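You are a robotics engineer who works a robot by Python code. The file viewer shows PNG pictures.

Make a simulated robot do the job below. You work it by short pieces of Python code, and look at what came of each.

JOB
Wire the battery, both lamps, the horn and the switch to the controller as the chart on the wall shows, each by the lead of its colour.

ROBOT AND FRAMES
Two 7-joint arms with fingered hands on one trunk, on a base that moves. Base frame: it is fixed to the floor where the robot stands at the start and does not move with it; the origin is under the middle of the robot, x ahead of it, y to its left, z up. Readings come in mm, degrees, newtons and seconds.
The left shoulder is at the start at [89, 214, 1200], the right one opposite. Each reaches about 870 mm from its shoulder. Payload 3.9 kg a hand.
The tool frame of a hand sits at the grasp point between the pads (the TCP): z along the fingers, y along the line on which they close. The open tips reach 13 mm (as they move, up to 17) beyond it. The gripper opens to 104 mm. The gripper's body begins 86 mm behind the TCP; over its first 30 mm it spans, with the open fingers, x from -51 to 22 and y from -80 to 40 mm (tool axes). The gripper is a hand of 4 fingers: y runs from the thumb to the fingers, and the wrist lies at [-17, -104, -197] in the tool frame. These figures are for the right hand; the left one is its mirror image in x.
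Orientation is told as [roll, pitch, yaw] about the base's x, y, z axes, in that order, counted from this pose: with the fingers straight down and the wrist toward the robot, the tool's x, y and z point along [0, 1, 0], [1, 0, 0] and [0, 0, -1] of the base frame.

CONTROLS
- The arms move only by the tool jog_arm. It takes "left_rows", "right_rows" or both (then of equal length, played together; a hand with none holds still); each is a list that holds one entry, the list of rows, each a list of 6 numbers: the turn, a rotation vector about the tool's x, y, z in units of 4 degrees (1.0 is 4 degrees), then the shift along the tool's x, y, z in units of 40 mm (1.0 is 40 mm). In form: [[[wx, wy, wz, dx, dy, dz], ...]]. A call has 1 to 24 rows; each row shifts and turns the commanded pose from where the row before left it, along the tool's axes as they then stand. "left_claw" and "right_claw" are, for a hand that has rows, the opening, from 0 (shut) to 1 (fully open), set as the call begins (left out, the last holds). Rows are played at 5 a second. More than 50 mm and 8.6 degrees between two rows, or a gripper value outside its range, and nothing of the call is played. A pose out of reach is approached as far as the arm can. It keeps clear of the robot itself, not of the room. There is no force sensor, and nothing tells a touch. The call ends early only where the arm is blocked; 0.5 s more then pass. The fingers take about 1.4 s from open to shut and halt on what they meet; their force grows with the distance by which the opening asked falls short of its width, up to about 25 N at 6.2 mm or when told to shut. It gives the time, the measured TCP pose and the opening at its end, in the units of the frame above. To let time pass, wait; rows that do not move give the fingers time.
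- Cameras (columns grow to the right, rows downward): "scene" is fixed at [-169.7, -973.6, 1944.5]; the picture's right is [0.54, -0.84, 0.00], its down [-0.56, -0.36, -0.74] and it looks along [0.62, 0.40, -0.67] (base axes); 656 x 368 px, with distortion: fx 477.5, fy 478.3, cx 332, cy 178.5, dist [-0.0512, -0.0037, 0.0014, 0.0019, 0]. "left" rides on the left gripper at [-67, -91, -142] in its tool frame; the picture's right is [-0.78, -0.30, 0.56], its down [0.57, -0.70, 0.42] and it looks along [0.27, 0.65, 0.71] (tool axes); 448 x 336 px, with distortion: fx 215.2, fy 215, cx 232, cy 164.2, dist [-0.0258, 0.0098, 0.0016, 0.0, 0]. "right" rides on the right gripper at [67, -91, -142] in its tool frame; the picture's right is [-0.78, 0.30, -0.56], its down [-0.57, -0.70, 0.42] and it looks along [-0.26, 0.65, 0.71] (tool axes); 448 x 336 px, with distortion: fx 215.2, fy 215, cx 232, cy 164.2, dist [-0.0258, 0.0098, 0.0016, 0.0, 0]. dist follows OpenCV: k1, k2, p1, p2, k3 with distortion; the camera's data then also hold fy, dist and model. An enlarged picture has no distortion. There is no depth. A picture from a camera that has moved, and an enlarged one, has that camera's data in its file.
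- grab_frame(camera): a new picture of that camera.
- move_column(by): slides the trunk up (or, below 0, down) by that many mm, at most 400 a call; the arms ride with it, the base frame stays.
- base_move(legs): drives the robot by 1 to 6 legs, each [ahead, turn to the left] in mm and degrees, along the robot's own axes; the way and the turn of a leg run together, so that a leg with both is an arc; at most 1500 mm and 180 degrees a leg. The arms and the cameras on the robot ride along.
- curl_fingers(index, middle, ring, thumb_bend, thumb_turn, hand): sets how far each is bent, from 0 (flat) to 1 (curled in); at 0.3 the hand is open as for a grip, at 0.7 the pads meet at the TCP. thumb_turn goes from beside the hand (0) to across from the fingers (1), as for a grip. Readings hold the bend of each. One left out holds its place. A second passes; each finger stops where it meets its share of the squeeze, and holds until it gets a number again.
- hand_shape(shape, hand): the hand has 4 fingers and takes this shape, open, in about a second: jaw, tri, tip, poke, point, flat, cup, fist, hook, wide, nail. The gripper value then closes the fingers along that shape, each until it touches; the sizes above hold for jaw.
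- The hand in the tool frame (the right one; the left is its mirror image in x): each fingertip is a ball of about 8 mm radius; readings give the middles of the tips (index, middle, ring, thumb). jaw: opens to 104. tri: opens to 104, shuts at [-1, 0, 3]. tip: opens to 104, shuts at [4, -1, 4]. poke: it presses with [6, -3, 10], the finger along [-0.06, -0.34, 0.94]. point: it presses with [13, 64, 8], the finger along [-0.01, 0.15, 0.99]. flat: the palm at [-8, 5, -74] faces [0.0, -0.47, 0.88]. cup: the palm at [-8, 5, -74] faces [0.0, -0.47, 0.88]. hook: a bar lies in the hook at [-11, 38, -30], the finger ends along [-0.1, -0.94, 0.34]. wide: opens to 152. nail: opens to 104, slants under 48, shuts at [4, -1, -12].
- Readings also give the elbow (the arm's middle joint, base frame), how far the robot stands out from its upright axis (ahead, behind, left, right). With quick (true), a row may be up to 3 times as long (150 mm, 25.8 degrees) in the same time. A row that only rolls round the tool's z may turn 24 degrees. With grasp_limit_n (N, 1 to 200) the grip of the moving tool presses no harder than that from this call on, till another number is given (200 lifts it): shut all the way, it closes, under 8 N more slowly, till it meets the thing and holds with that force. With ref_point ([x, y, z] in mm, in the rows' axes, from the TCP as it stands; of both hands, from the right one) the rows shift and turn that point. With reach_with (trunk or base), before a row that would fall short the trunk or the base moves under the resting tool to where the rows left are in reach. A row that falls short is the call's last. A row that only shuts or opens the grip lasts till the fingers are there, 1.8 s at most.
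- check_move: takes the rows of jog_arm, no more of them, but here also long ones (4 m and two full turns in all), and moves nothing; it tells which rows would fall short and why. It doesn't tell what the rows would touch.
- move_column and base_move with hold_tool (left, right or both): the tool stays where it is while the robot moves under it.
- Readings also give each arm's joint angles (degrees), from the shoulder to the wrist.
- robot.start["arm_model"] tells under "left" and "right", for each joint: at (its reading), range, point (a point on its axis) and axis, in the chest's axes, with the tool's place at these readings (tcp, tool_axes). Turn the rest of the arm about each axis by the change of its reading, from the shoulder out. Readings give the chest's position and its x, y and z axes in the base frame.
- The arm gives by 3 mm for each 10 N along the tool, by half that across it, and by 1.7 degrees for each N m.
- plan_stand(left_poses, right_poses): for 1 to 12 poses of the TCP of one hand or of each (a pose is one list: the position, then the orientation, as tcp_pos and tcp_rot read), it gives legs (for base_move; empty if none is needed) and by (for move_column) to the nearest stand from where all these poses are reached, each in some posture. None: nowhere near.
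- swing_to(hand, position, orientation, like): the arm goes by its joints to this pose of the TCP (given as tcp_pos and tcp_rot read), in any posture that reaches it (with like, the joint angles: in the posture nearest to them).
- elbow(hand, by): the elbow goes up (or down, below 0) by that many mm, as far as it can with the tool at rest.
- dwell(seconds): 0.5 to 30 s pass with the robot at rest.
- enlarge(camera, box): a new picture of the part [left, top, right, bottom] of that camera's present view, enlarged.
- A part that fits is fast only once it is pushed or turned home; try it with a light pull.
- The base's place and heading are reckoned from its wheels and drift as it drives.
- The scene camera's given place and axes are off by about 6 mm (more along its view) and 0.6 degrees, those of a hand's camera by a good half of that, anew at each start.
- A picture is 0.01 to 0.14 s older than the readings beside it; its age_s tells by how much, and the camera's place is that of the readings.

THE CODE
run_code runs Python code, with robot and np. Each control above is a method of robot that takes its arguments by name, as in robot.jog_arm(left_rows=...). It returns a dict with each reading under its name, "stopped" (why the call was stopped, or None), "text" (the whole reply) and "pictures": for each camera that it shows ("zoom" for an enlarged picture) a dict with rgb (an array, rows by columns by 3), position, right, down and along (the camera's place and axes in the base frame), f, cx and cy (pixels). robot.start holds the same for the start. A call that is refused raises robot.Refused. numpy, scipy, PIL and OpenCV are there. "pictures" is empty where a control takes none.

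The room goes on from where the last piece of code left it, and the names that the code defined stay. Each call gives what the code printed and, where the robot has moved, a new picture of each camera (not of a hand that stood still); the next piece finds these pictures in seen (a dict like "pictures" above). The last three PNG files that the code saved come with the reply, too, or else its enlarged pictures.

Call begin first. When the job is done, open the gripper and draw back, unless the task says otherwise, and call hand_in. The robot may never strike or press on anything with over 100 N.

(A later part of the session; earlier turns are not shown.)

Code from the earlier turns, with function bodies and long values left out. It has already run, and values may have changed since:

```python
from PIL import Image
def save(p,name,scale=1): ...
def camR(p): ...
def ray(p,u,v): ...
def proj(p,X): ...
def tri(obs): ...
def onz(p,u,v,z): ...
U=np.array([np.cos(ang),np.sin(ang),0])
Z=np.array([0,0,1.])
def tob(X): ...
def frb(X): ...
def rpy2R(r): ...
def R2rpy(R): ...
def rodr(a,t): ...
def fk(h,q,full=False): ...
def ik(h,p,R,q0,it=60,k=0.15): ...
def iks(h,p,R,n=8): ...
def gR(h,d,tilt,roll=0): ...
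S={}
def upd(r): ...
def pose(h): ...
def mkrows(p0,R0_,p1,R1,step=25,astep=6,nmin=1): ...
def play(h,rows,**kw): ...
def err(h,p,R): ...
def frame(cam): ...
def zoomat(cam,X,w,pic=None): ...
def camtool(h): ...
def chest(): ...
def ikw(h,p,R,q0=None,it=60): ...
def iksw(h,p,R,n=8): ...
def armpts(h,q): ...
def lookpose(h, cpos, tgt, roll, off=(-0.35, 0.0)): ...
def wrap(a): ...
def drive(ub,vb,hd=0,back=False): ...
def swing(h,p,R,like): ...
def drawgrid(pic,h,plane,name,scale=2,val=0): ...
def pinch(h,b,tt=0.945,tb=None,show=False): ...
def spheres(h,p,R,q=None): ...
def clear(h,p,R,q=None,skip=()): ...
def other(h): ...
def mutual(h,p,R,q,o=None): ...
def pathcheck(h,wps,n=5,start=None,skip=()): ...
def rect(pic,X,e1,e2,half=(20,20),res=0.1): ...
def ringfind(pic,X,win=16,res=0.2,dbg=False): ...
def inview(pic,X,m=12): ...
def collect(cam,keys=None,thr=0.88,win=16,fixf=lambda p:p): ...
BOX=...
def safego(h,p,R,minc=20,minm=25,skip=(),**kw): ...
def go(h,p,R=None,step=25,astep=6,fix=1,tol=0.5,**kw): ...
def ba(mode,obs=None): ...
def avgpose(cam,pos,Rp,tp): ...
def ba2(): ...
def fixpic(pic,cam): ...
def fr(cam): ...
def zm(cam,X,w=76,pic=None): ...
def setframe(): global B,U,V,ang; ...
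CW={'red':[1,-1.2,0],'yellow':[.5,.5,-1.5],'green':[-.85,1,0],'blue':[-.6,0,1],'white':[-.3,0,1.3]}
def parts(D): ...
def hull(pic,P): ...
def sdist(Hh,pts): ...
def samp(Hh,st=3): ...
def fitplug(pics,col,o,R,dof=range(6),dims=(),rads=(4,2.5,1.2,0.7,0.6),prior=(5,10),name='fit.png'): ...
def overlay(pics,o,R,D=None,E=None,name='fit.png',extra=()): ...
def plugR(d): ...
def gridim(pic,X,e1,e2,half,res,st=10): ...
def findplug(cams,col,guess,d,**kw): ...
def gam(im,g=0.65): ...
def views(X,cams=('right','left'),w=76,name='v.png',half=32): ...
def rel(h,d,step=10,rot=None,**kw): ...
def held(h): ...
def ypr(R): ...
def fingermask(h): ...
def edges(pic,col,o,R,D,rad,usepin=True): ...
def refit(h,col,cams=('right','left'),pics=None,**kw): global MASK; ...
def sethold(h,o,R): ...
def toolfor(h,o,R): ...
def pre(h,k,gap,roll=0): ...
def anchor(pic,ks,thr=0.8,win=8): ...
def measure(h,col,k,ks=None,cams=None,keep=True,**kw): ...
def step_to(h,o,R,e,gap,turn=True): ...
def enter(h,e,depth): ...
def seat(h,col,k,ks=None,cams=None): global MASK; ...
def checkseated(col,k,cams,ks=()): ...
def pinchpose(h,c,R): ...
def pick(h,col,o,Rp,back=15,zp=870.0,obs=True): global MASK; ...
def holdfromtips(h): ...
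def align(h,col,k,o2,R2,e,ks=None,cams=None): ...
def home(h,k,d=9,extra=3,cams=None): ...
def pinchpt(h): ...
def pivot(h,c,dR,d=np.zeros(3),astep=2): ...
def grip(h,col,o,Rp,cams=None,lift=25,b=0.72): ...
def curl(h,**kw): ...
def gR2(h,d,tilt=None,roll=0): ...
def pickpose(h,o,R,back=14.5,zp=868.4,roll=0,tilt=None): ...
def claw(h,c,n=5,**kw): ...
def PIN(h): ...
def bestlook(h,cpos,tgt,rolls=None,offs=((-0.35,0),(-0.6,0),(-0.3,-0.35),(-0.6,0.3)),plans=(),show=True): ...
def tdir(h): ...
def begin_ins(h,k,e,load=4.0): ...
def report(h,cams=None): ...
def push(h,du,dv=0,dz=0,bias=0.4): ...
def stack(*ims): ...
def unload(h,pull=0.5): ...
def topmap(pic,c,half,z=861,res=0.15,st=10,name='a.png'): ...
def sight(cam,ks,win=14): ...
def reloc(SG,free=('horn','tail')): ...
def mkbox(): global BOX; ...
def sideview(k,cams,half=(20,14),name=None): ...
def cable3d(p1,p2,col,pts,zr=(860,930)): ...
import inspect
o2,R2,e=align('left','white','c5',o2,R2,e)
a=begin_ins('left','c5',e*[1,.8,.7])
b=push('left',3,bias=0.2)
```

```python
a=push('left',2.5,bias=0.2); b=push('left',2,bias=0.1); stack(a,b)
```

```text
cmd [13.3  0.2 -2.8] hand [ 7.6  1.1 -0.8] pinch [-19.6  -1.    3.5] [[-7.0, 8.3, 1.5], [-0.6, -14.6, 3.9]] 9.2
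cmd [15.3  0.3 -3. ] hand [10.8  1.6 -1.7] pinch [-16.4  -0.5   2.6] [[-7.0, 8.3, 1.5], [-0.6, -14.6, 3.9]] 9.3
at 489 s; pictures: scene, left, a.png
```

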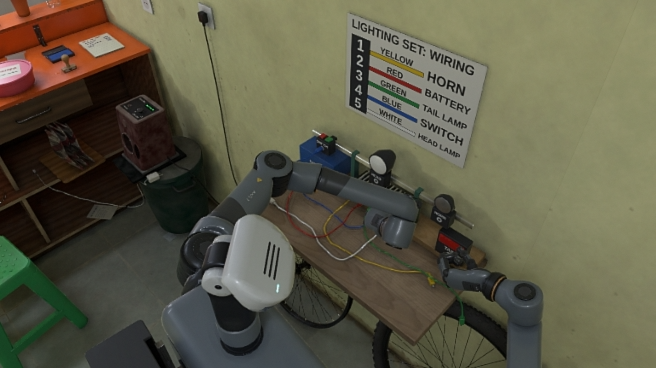

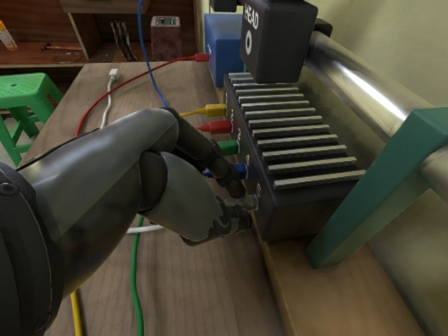

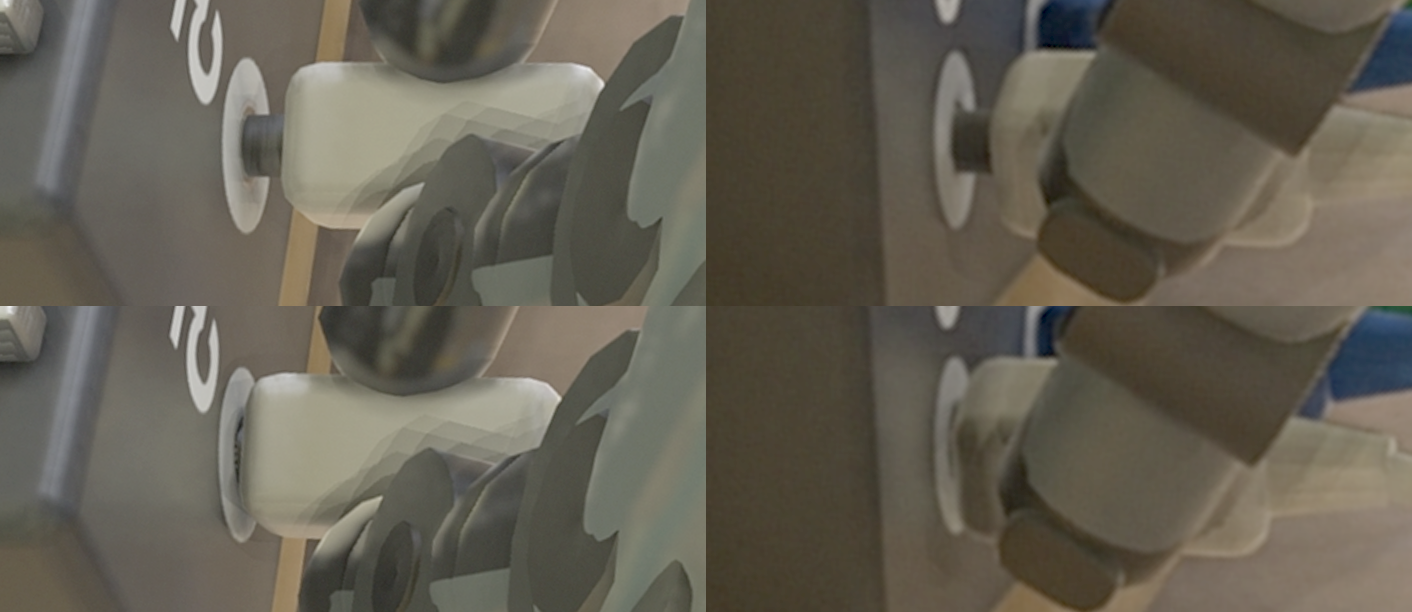

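```python
a=push('left',1.5,bias=0); b=push('left',1.2,bias=0); stack(a,b)
```

```text
cmd [16.8  0.3 -3. ] hand [11.9  1.6 -0.7] pinch [-15.3  -0.5   3.6] [[-7.0, 8.3, 1.5], [-0.6, -14.6, 3.9]] 9.3
cmd [18.   0.3 -3. ] hand [12.   0.7 -0. ] pinch [-15.2  -1.5   3.9] [[-7.0, 8.3, 1.5], [-0.1, -14.9, 4.5]] 9.2
at 490 s; pictures: scene, a.png
```

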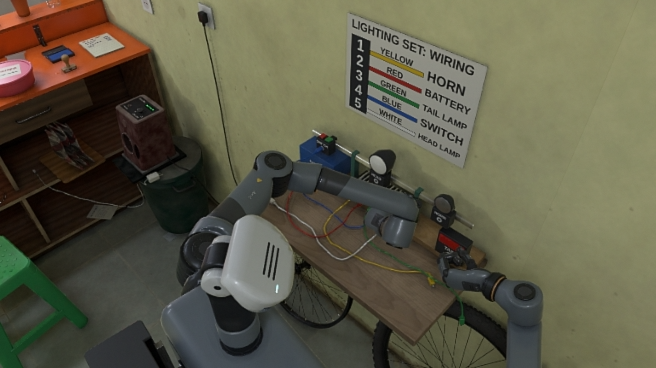

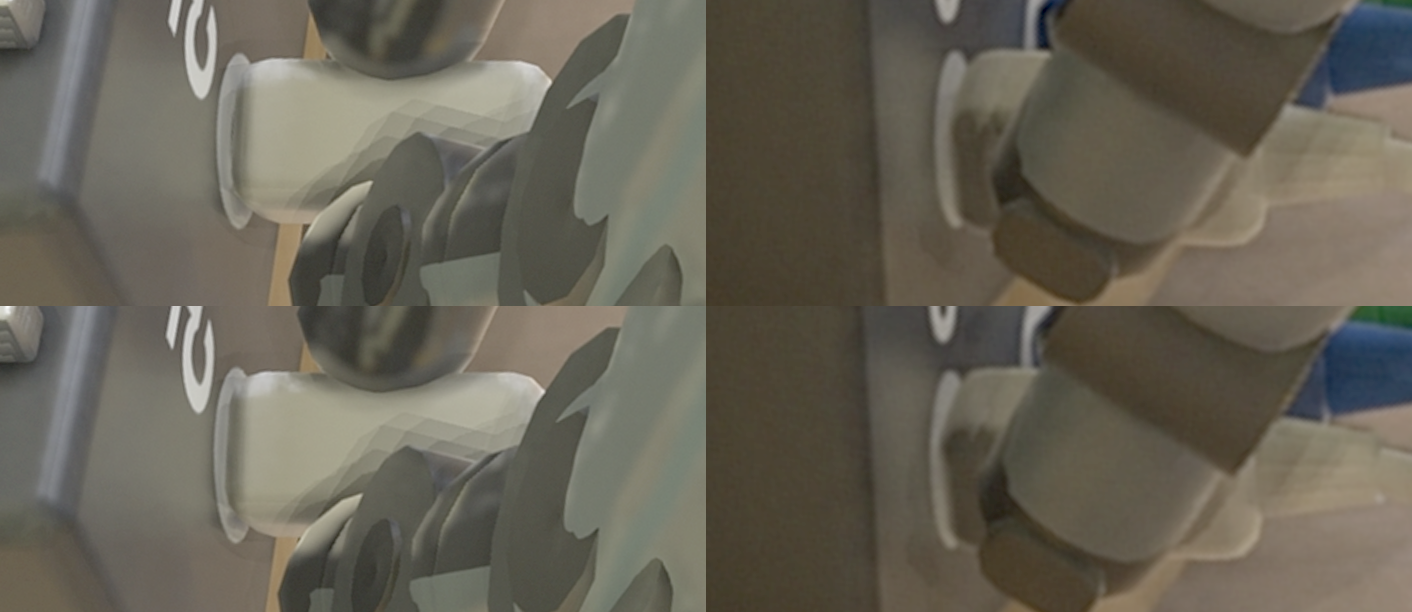

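```python
a=unload('left'); print(S['left_bend'])
pinch('left',0.655,tb=0.625,tt=0.94,show=True)
b=report('left'); stack(a,b)
```

```text
cmd [11.5  0.7 -0. ] hand [11.6  1.2 -0.2] pinch [-15.2  -1.4   4.1] [[-7.0, 8.3, 1.5], [-1.1, -15.6, 4.3]] 9.3
[0.71, 0.93, 0.95, 0.68, 1.0]
left [0.65, 0.93, 0.95, 0.66, 1.0] [-8.9, 15.6, 0.9] [0.1, -18.7, 5.6] 21.6
cmd [11.5  0.7 -0. ] hand [12.5  1.2 -0.5] pinch [-14.1   0.8   3.8] [[-8.9, 15.6, 0.9], [0.1, -18.7, 5.6]] 21.6
at 492 s; pictures: scene, left, a.png
```

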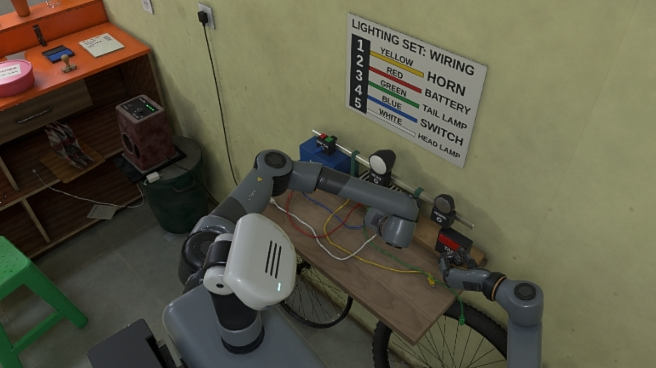

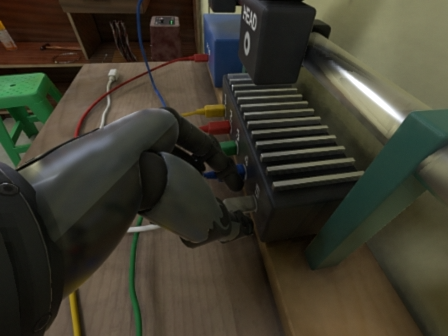

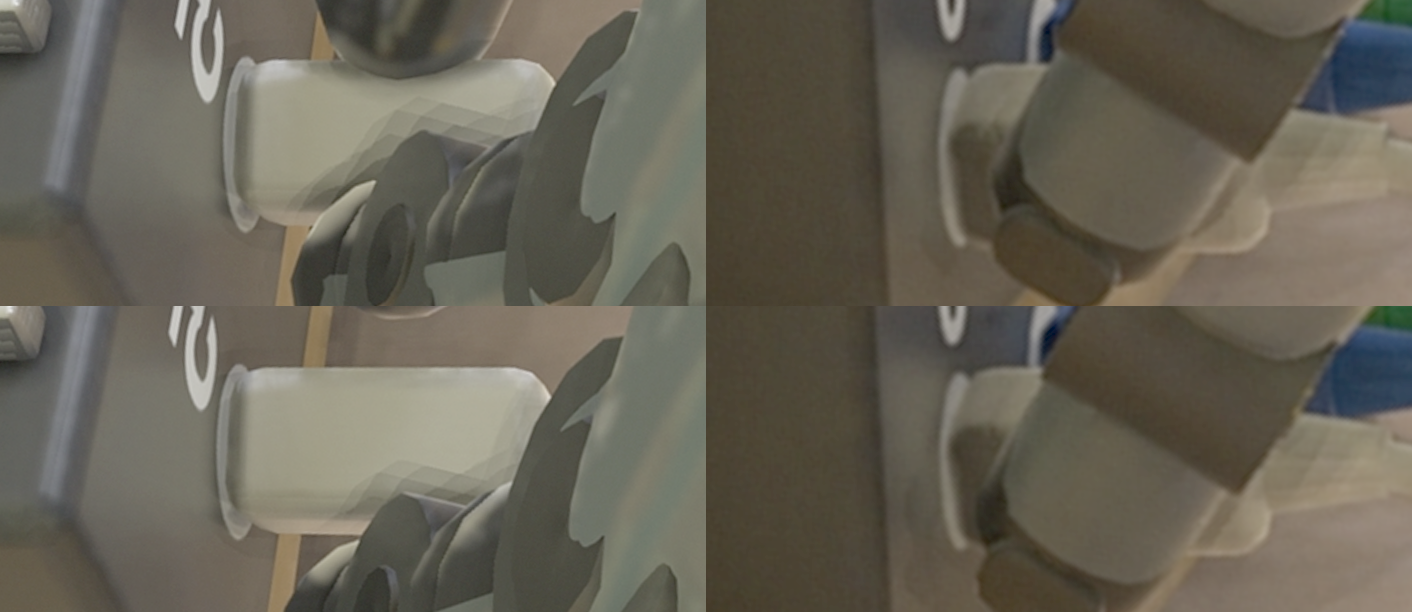

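```python
rel('left',-22*tdir('left')-5*U,step=6); a=sideview('c5',('left','right'),half=(30,13))
rel('left',-45*U+35*Z,step=15); b=sideview('c5',('left','right'),half=(30,13)); stack(a,b)
pc=zm('right',frb([770,-660,860]),200); Image.fromarray(pc['rgb']).save('b.png')
```

```text
at 495 s; pictures: scene, left, a.png, b.png
```

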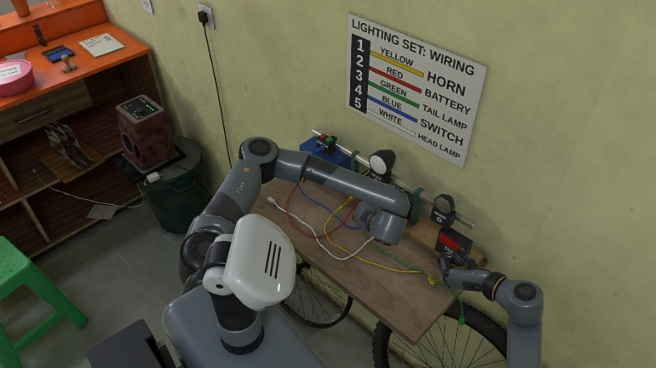

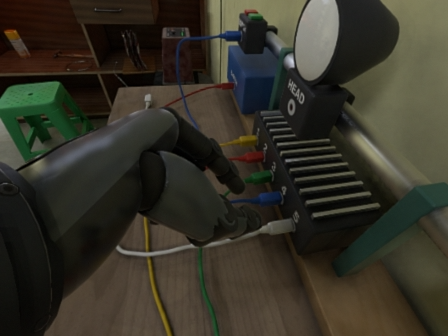

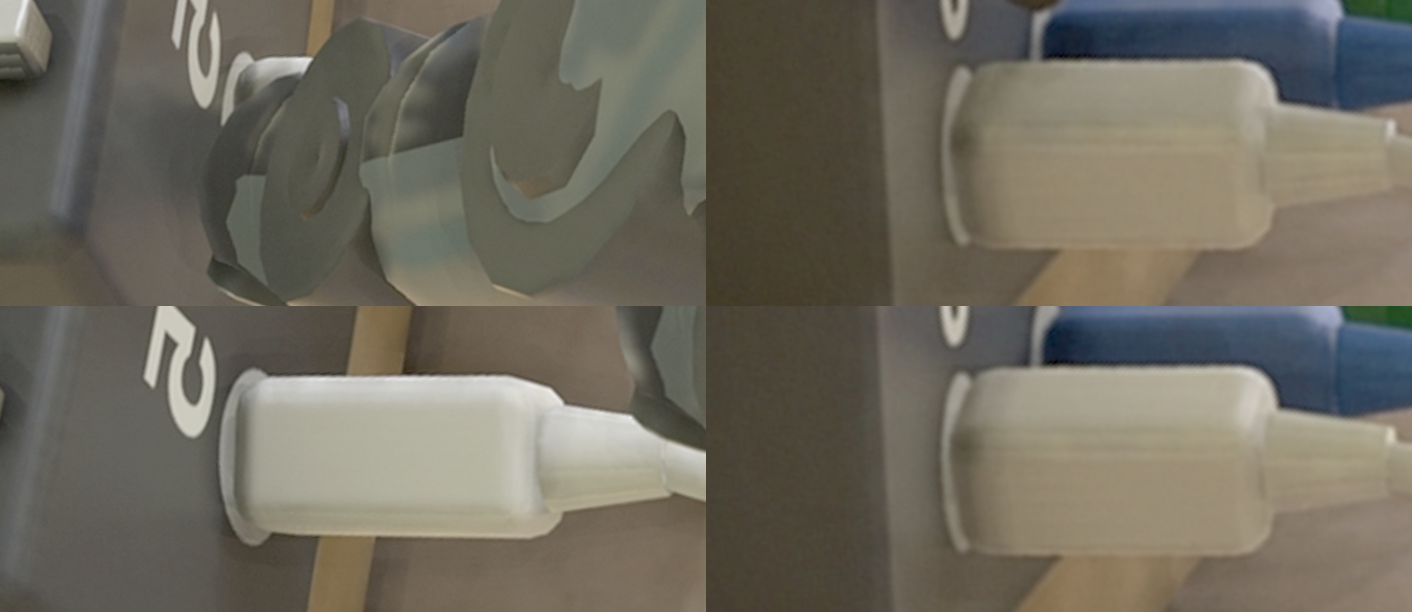

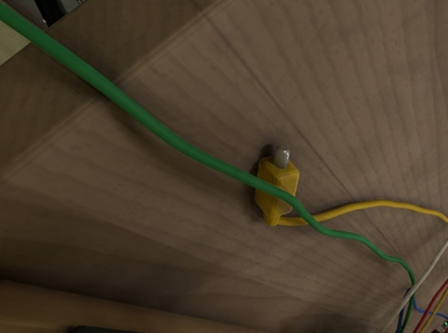

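```python
lp=bestlook('right',frb([700,-930,1060]),frb([760,-690,840]))
print(pathcheck('right',[lp])); safego('right',*lp)
pr=fr('right'); pz=zm('right',frb([760,-680,840]),190,pr); Image.fromarray(pz['rgb']).resize((896,672)).save('b.png')
ps=zm('scene',frb([760,-690,830]),150); Image.fromarray(ps['rgb']).resize((ps['rgb'].shape[1]*2,ps['rgb'].shape[0]*2)).save('c.png')
print(BOX)
```

```text
look right (-140, (-0.3, -0.35), 103.3, 134.9, 51, 19)
[{'err': 0.0, 'marg': 51, 'clear': (64.0, 2, 0), 'mut': 86.0, 'q': array([ 47.,  68., -49.,  93., -50.,  48.,   6.])}]
[((np.float64(585.7262013754861), np.float64(963.7262013754861)), (np.float64(-714.666072745075), np.float64(-9.666072745074985)), (820, 859)), ((np.float64(841.026201375486), np.float64(963.7262013754861)), (np.float64(-689.666072745075), np.float64(-29.666072745074985)), (820, 940)), ((np.float64(841.026201375486), np.float64(963.7262013754861)), (np.float64(-679.666072745075), np.float64(-49.666072745074985)), (820, 1035)), ((np.float64(841.026201375486), np.float64(963.7262013754861)), (np.float64(-397.666072745075), np.float64(-317.666072745075)), (820, 1105)), ((np.float64(841.026201375486), np.float64(963.7262013754861)), (np.float64(-611.666072745075), np.float64(-545.666072745075)), (820, 1090)), ((np.float64(940.7262013754861), np.float64(1503.7262013754862)), (np.float64(-2989.666072745075), np.float64(3010.333927254925)), (0, 3000))]
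at 496 s; pictures: scene, right, b.png, c.png
```

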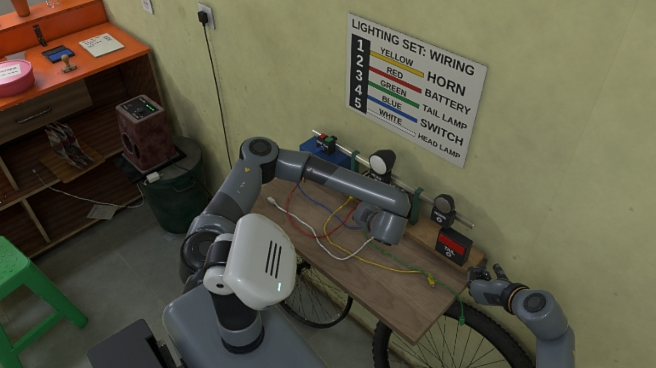

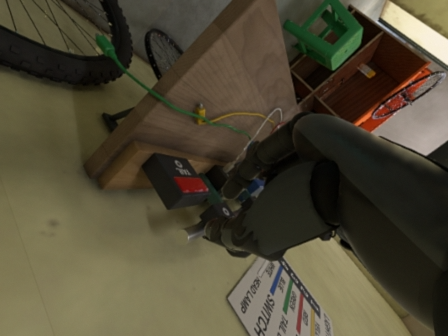

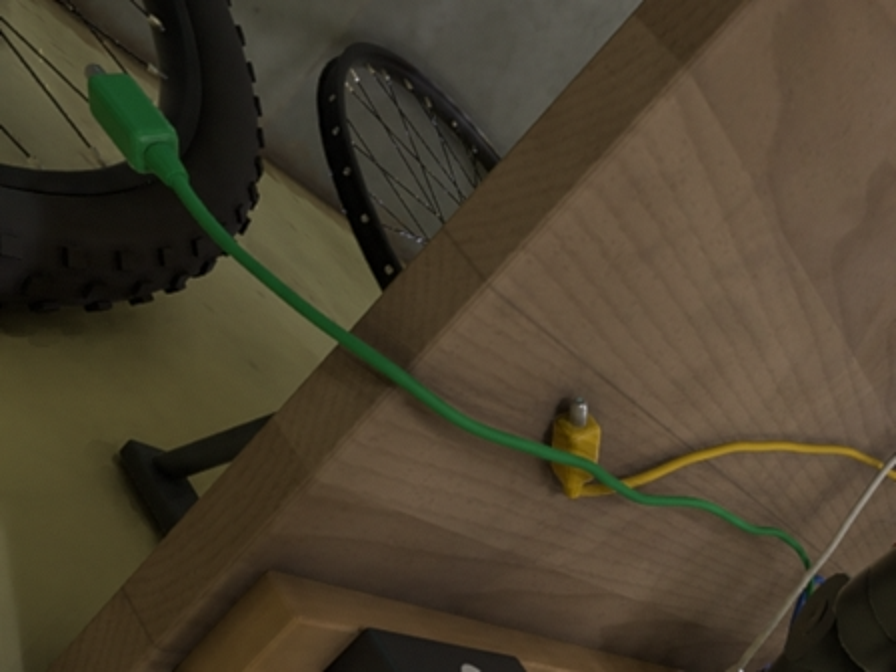

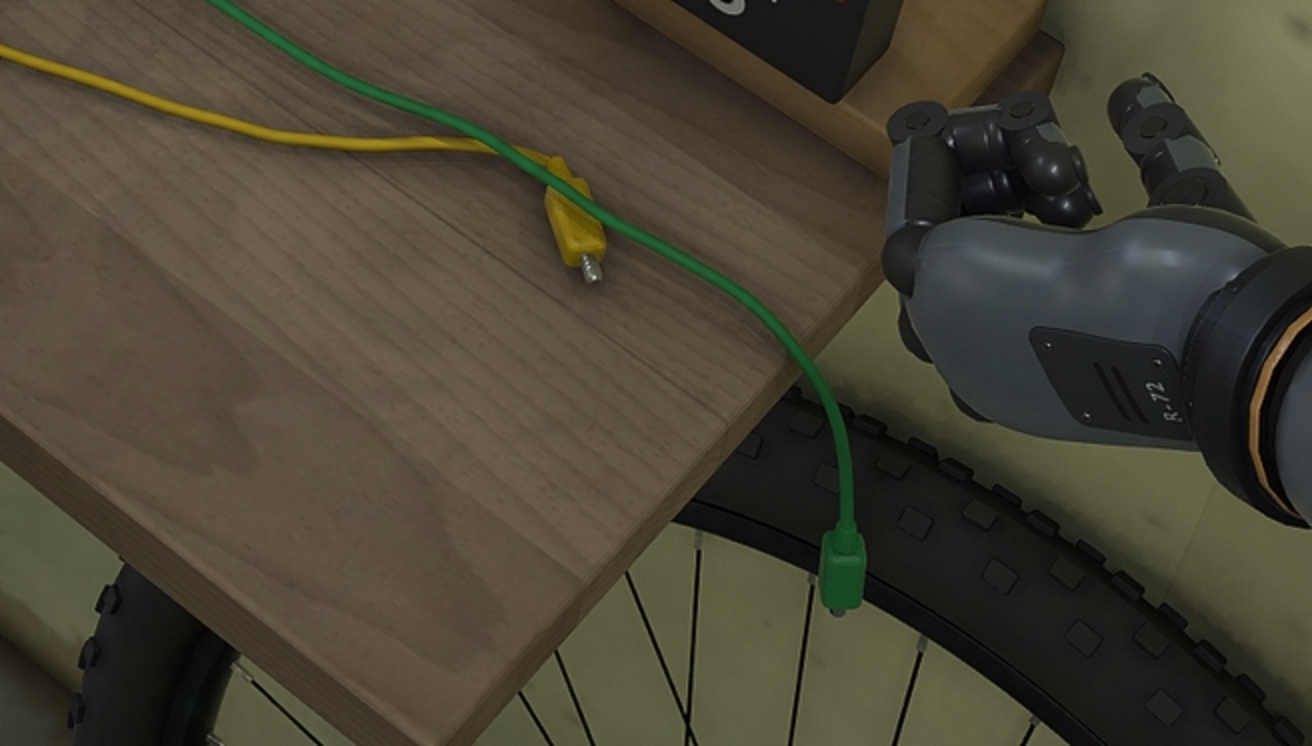

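```python
pz2=zm('right',frb([740,-570,860]),130,pr)
topmap(pz2,(740,-570),(130,100),res=0.25,st=20,name='a.png')
ps2=zm('scene',frb([720,-400,860]),260)
topmap(ps2,(720,-380),(380,150),res=0.5,st=50,name='b.png')
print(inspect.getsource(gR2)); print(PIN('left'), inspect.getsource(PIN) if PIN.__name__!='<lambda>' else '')
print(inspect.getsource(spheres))
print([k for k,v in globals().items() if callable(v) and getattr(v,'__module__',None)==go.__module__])
```

```text
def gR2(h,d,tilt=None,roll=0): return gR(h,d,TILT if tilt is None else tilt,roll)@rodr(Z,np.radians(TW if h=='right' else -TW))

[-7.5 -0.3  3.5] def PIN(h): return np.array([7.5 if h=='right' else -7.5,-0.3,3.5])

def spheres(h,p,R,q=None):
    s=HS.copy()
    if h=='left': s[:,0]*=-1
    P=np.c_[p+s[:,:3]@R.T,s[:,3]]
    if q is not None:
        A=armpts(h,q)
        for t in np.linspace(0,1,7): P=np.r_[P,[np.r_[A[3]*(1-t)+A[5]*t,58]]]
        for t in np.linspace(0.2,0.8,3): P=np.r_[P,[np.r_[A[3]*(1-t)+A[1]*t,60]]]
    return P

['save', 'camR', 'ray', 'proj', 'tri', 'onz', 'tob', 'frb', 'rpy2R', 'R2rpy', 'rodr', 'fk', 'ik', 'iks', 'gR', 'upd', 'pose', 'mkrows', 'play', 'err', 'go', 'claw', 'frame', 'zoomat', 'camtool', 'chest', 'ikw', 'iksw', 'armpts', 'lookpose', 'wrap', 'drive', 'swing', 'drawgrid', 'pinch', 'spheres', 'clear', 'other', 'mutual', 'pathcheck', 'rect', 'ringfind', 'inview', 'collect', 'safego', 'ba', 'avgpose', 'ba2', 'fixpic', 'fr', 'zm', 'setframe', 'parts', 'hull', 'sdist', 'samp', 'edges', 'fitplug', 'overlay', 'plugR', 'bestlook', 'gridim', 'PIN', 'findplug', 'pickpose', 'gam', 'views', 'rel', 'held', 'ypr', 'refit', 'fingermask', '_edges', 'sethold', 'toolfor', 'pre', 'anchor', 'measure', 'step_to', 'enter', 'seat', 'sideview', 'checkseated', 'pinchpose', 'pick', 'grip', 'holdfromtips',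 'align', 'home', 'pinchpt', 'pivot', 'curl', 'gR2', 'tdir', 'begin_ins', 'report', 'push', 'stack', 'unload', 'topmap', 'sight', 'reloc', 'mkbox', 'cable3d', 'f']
at 496 s; pictures: a.png, b.png
```

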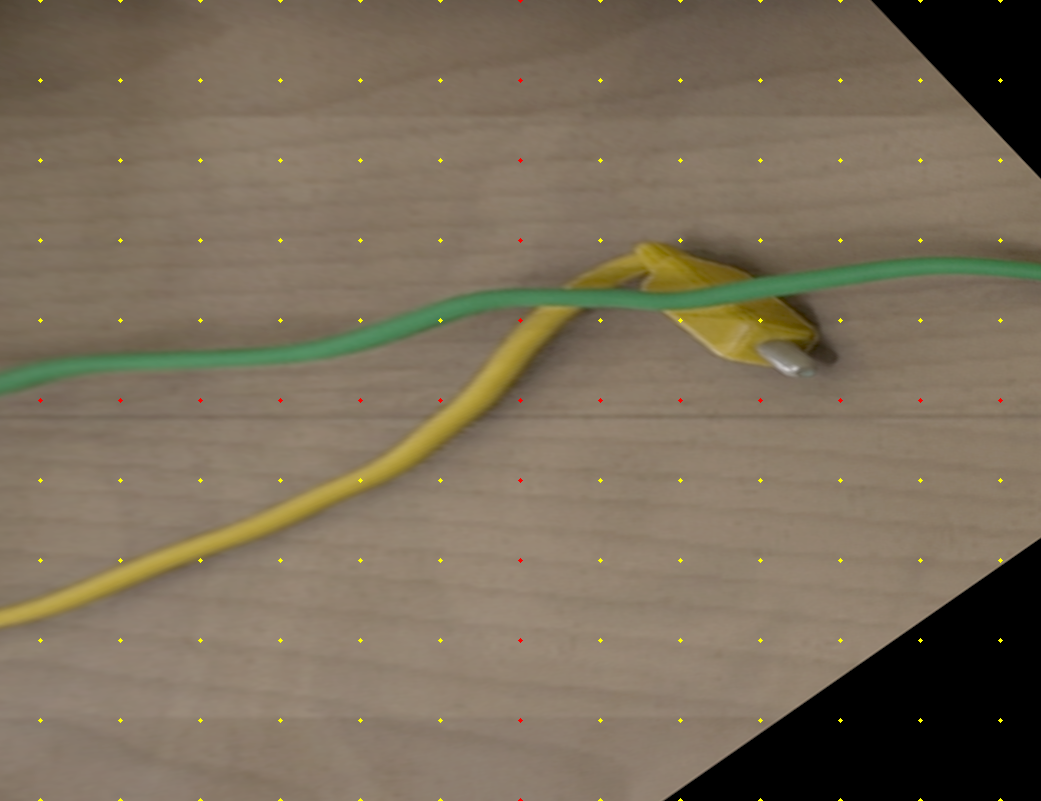

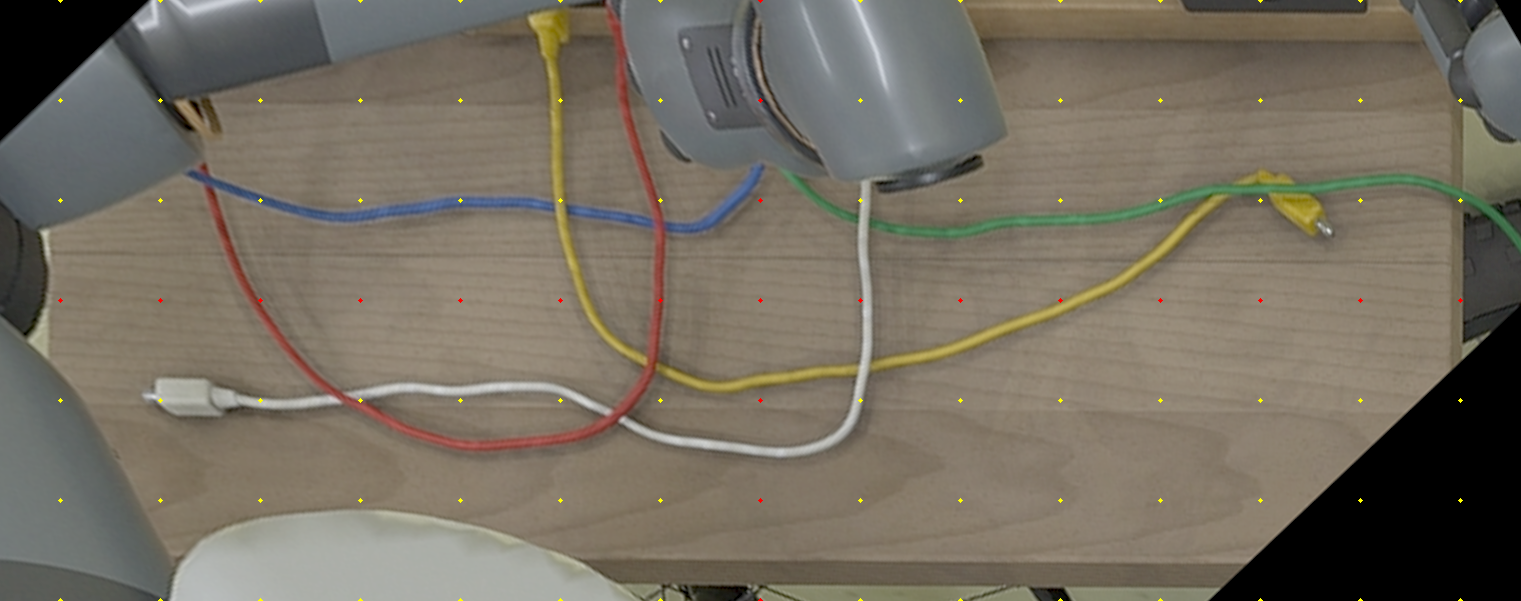

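```python
pinch('left',0.60,tt=0.93); pinch('left',0.638,tb=0.637,tt=0.94,show=True)
dY=frb([0.45,-0.89,0]); dY/=np.linalg.norm(dY)
Rc=gR('left',dY,25)
wa=(pose('left')[0]+frb([-40,-30,40]),gR('left',frb([0.85,-0.5,0]),30))
wb=pinchpose('left',[700,-500,945],Rc); wc=pinchpose('left',[720,-530,868],Rc); wd=pinchpose('left',[640,-505,880],Rc)
for c in pathcheck('left',[wa,wb,wc,wd]): print(c)
```

```text
left [0.62, 0.93, 0.95, 0.63, 0.96] [-7.9, 17.1, 3.8] [-8.2, -18.7, 3.8] 21.5
{'err': 0.0, 'marg': 20, 'clear': (60.6, 2, 4), 'mut': 151.4, 'q': array([ 103.,   75., -100.,  119., -122.,   79.,  -33.])}
{'err': 0.0, 'marg': 19, 'clear': (76.8, 0, 4), 'mut': 190.3, 'q': array([  84.,   82.,  -88.,  125., -130.,   59.,  -61.])}
{'err': 0.0, 'marg': 20, 'clear': (-0.2, 0, 4), 'mut': 149.0, 'q': array([  74.,   69.,  -86.,  116., -142.,   60.,  -55.])}
{'err': 0.0, 'marg': 10, 'clear': (2.2, 0, 4), 'mut': 159.3, 'q': array([  68.,   79.,  -83.,  134., -146.,   66.,  -51.])}
at 498 s; pictures: scene
```

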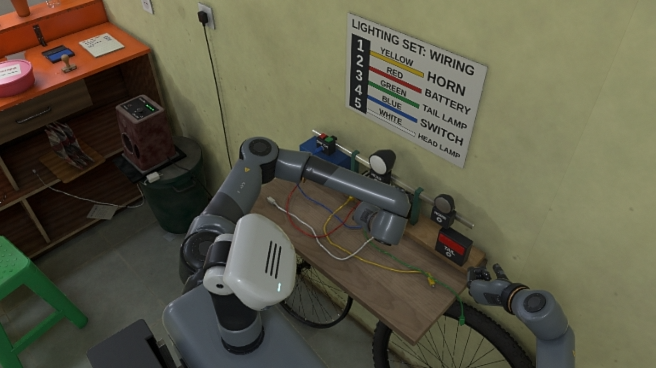

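```python
go('left',*wa,step=25,fix=0); go('left',*wb,step=25,fix=0)
pl=zm('left',frb([735,-570,862]),200); topmap(pl,(740,-570),(130,100),res=0.25,st=20,name='a.png')
prr=zm('right',frb([735,-570,862]),110)
cable3d(prr,pl,'yellow',[(702,-490),(712,-510),(720,-530),(733,-551),(745,-562),(757,-573)])
cable3d(prr,pl,'green',[(751,-490),(753,-520),(765,-560),(765,-600),(770,-640),(773,-680)])
```

```text
(702, -490) 7 868.5 869.5 [ 701.9 -507.8  869. ]
(712, -510) 100 863.0 869.0 [ 711.7 -520.6  866. ]
(720, -530) 103 860.5 867.0 [ 719.7 -535.6  863.8]
(733, -551) 101 862.0 865.5 [ 732.5 -556.3  863.8]
(745, -562) 100 865.0 898.5 [ 737.6 -623.   893.8]
(757, -573) 80 865.5 893.0 [ 749.6 -619.5  886.8]
(751, -490) 69 860.0 916.0 [ 746.8 -526.2  877.2]
(753, -520) 68 860.0 912.5 [ 749.  -551.1  876. ]
(765, -560) 61 871.5 885.0 [ 759.4 -592.3  878.2]
(765, -600) 60 876.0 898.0 [ 756.5 -643.4  887. ]
(770, -640) 64 860.5 882.0 [ 766.4 -655.   871.2]
(773, -680) 25 860.0 862.5 [ 772.9 -680.3  861.2]
at 501 s; pictures: scene, left, a.png
```

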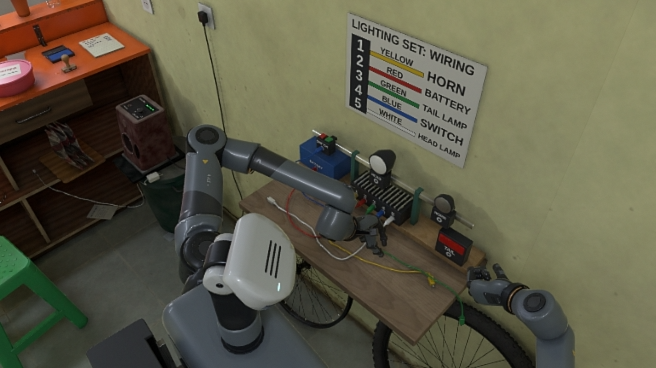

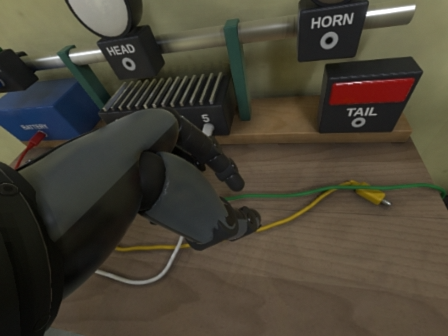

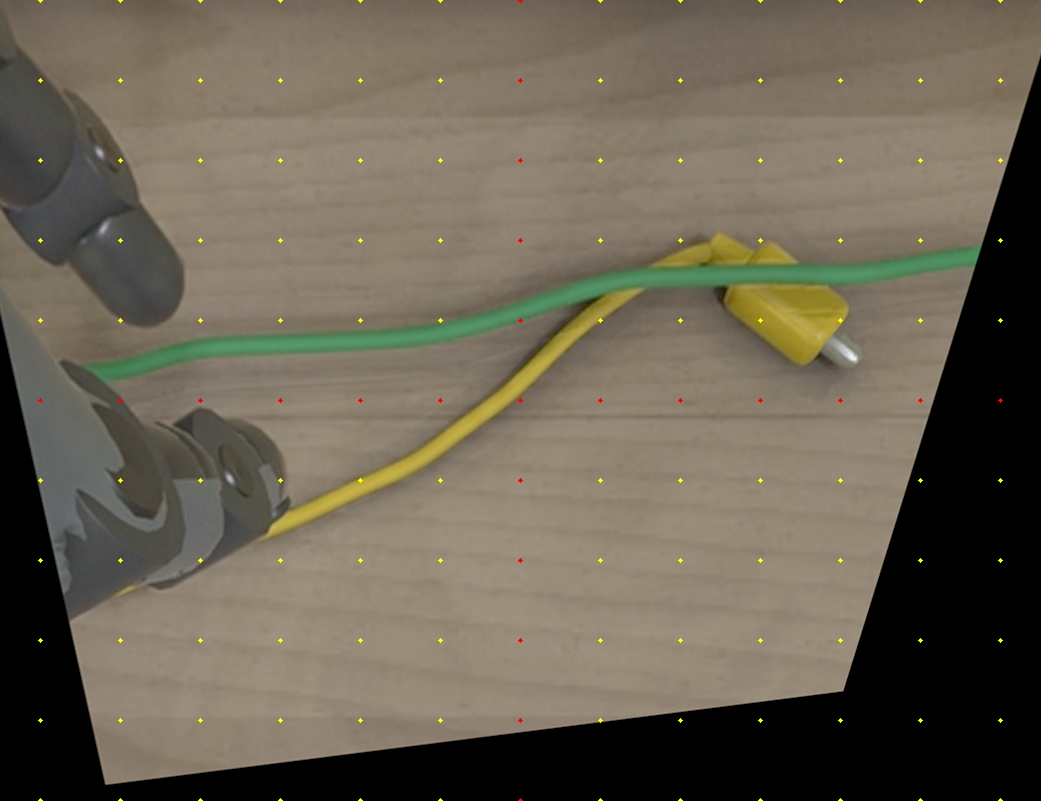

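```python
go('left',*pinchpose('left',[720,-535,885],Rc),step=15,fix=0); go('left',*pinchpose('left',[720,-535,867.8],Rc),step=5,fix=0)
print(tob(pinchpt('left'))); views(frb([720,-535,865]),name='a.png',half=40);
```

```text
[ 719.2 -536.1  871.1]
at 504 s; pictures: scene, left, a.png
```

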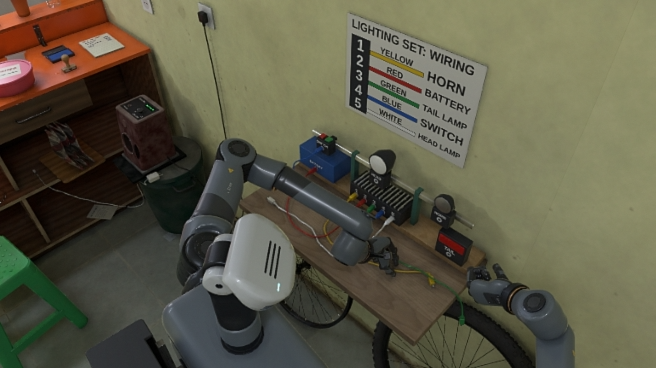

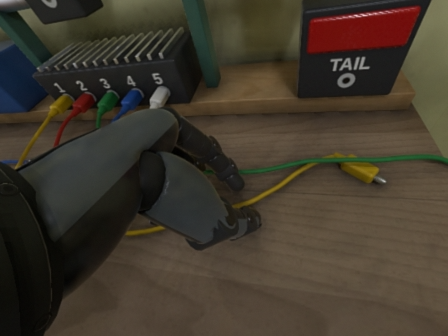

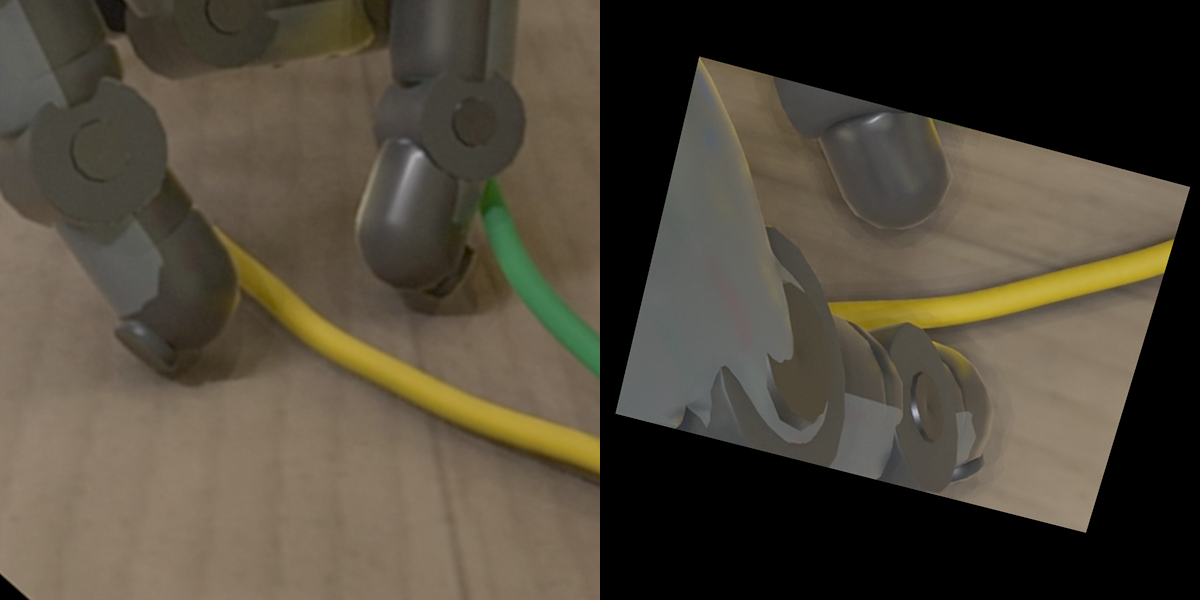

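```python
rel('left',-3.3*Z,step=2); print(tob(pinchpt('left')))
pinch('left',0.705,tt=0.94,show=True); print(tob(pinchpt('left')))
rel('left',frb([-4,2,9]),step=4); print(tob(pinchpt('left')),S['left_finger_gap']); views(frb([718,-535,872]),name='a.png',half=40);
```

```text
[ 719.8 -536.3  869.4]
left [0.7, 0.93, 0.95, 0.66, 0.97] [-6.7, 8.1, 3.7] [-7.6, -12.4, 2.1] 5.4
[ 720.3 -537.9  871.3]
[ 712.2 -534.1  872.4] 11.7
at 507 s; pictures: scene, left, a.png
```

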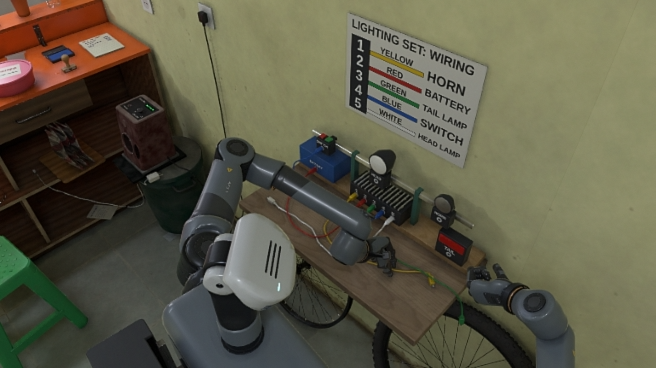

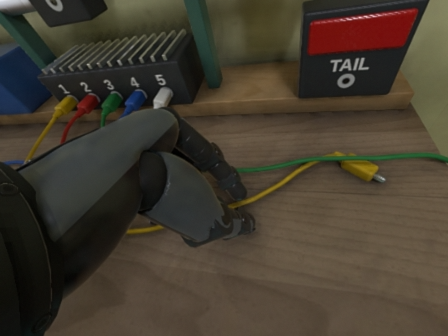

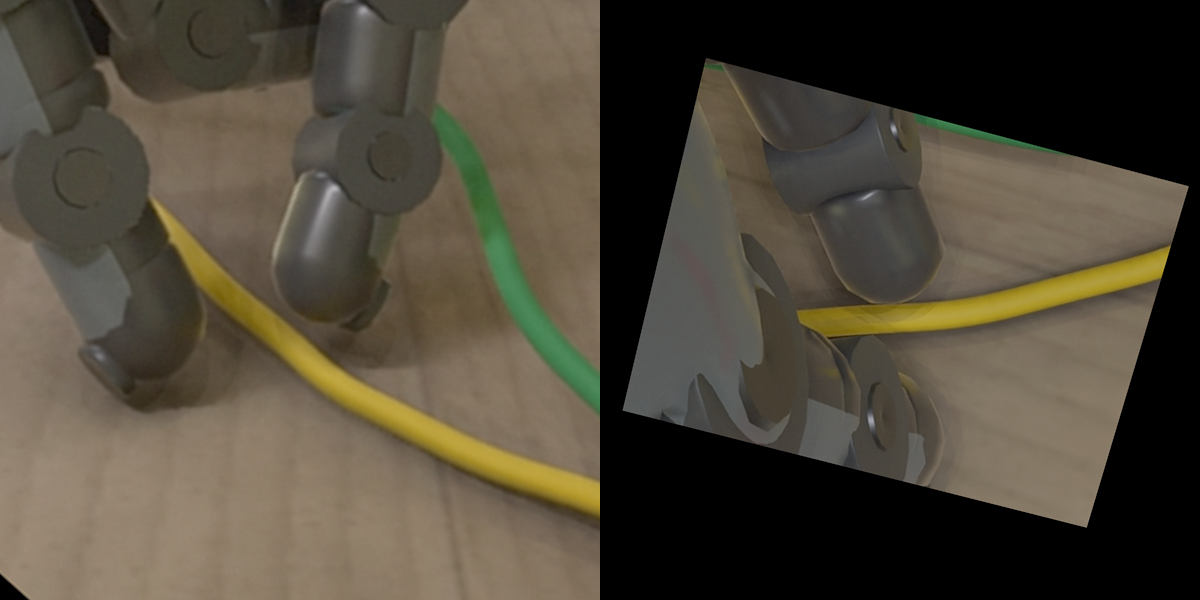

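```python
rel('left',frb([5,0,1.5]),step=3)
pinch('left',0.685,tb=0.68,tt=0.94,show=True); print(tob(pinchpt('left')))
z=tob(pinchpt('left'))[2]; rel('left',Z*(869.3-z),step=2); print(tob(pinchpt('left')))
views(frb([718,-535,866]),name='b.png',half=40)
p0,R0c=pose('left'); rel('left',frb([-30,5,-0.5]),step=5); print(tob(pinchpt('left')),S['left_fingertips'][::3]); views(frb([695,-532,866]),name='a.png',half=40);
```

```text
left [0.68, 0.93, 0.95, 0.68, 0.97] [-7.3, 9.8, 4.6] [-8.1, -12.7, 2.3] 8.2
[ 719.  -534.6  875.3]
[ 720.5 -535.8  871.3]
[ 693.6 -528.9  871.2] [[-8.8, 12.4, 4.2], [-7.2, -12.1, 3.4]]
at 512 s; pictures: scene, left, b.png, a.png
```

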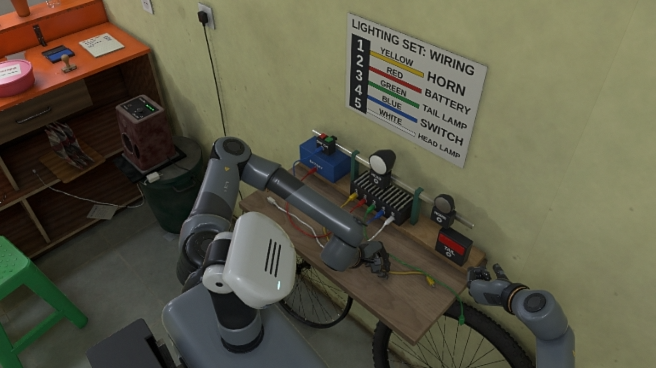

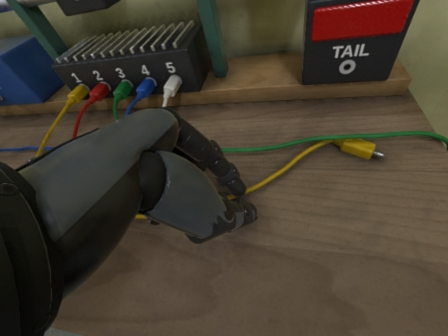

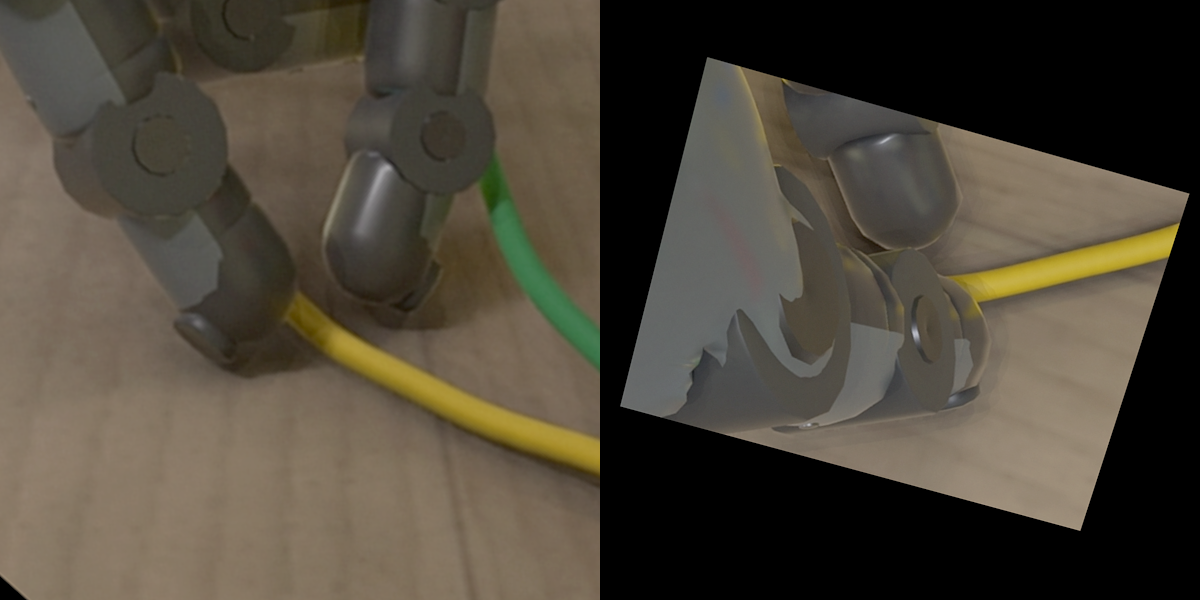

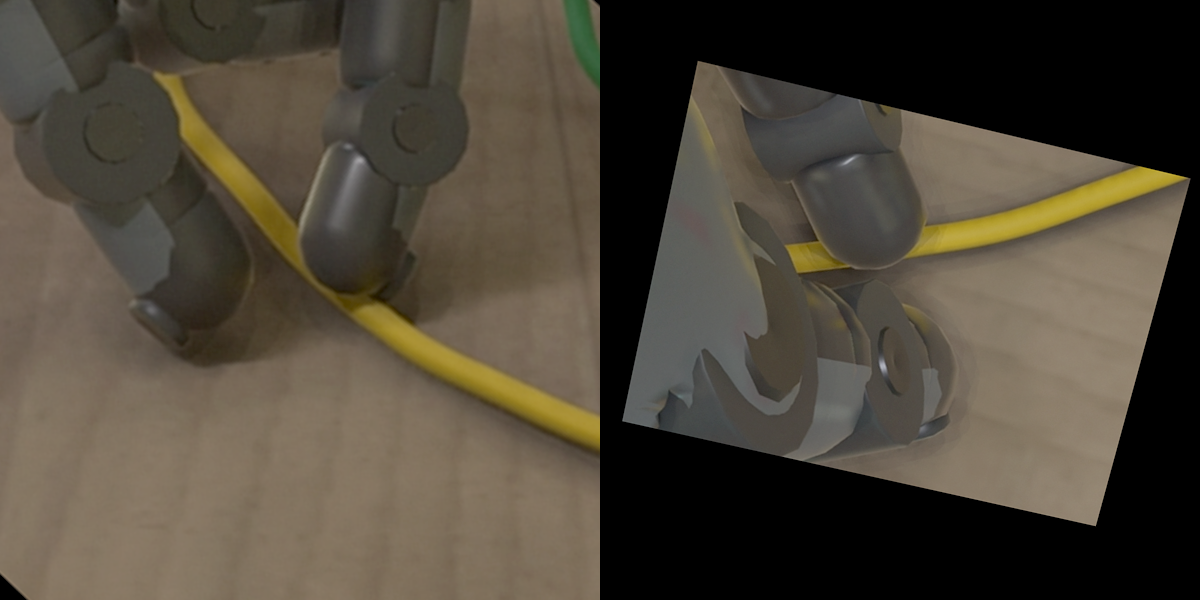

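```python
rel('left',frb([-42,-3,0.3]),step=6); print(tob(pinchpt('left')),S['left_fingertips'][::3])
pl=zm('left',frb([715,-590,862]),220); topmap(pl,(720,-570),(130,100),res=0.25,st=20,name='a.png')
```

```text
[ 652.  -531.4  871.2] [[-8.1, 13.3, 4.9], [-7.2, -12.1, 3.4]]
at 514 s; pictures: scene, left, a.png
```

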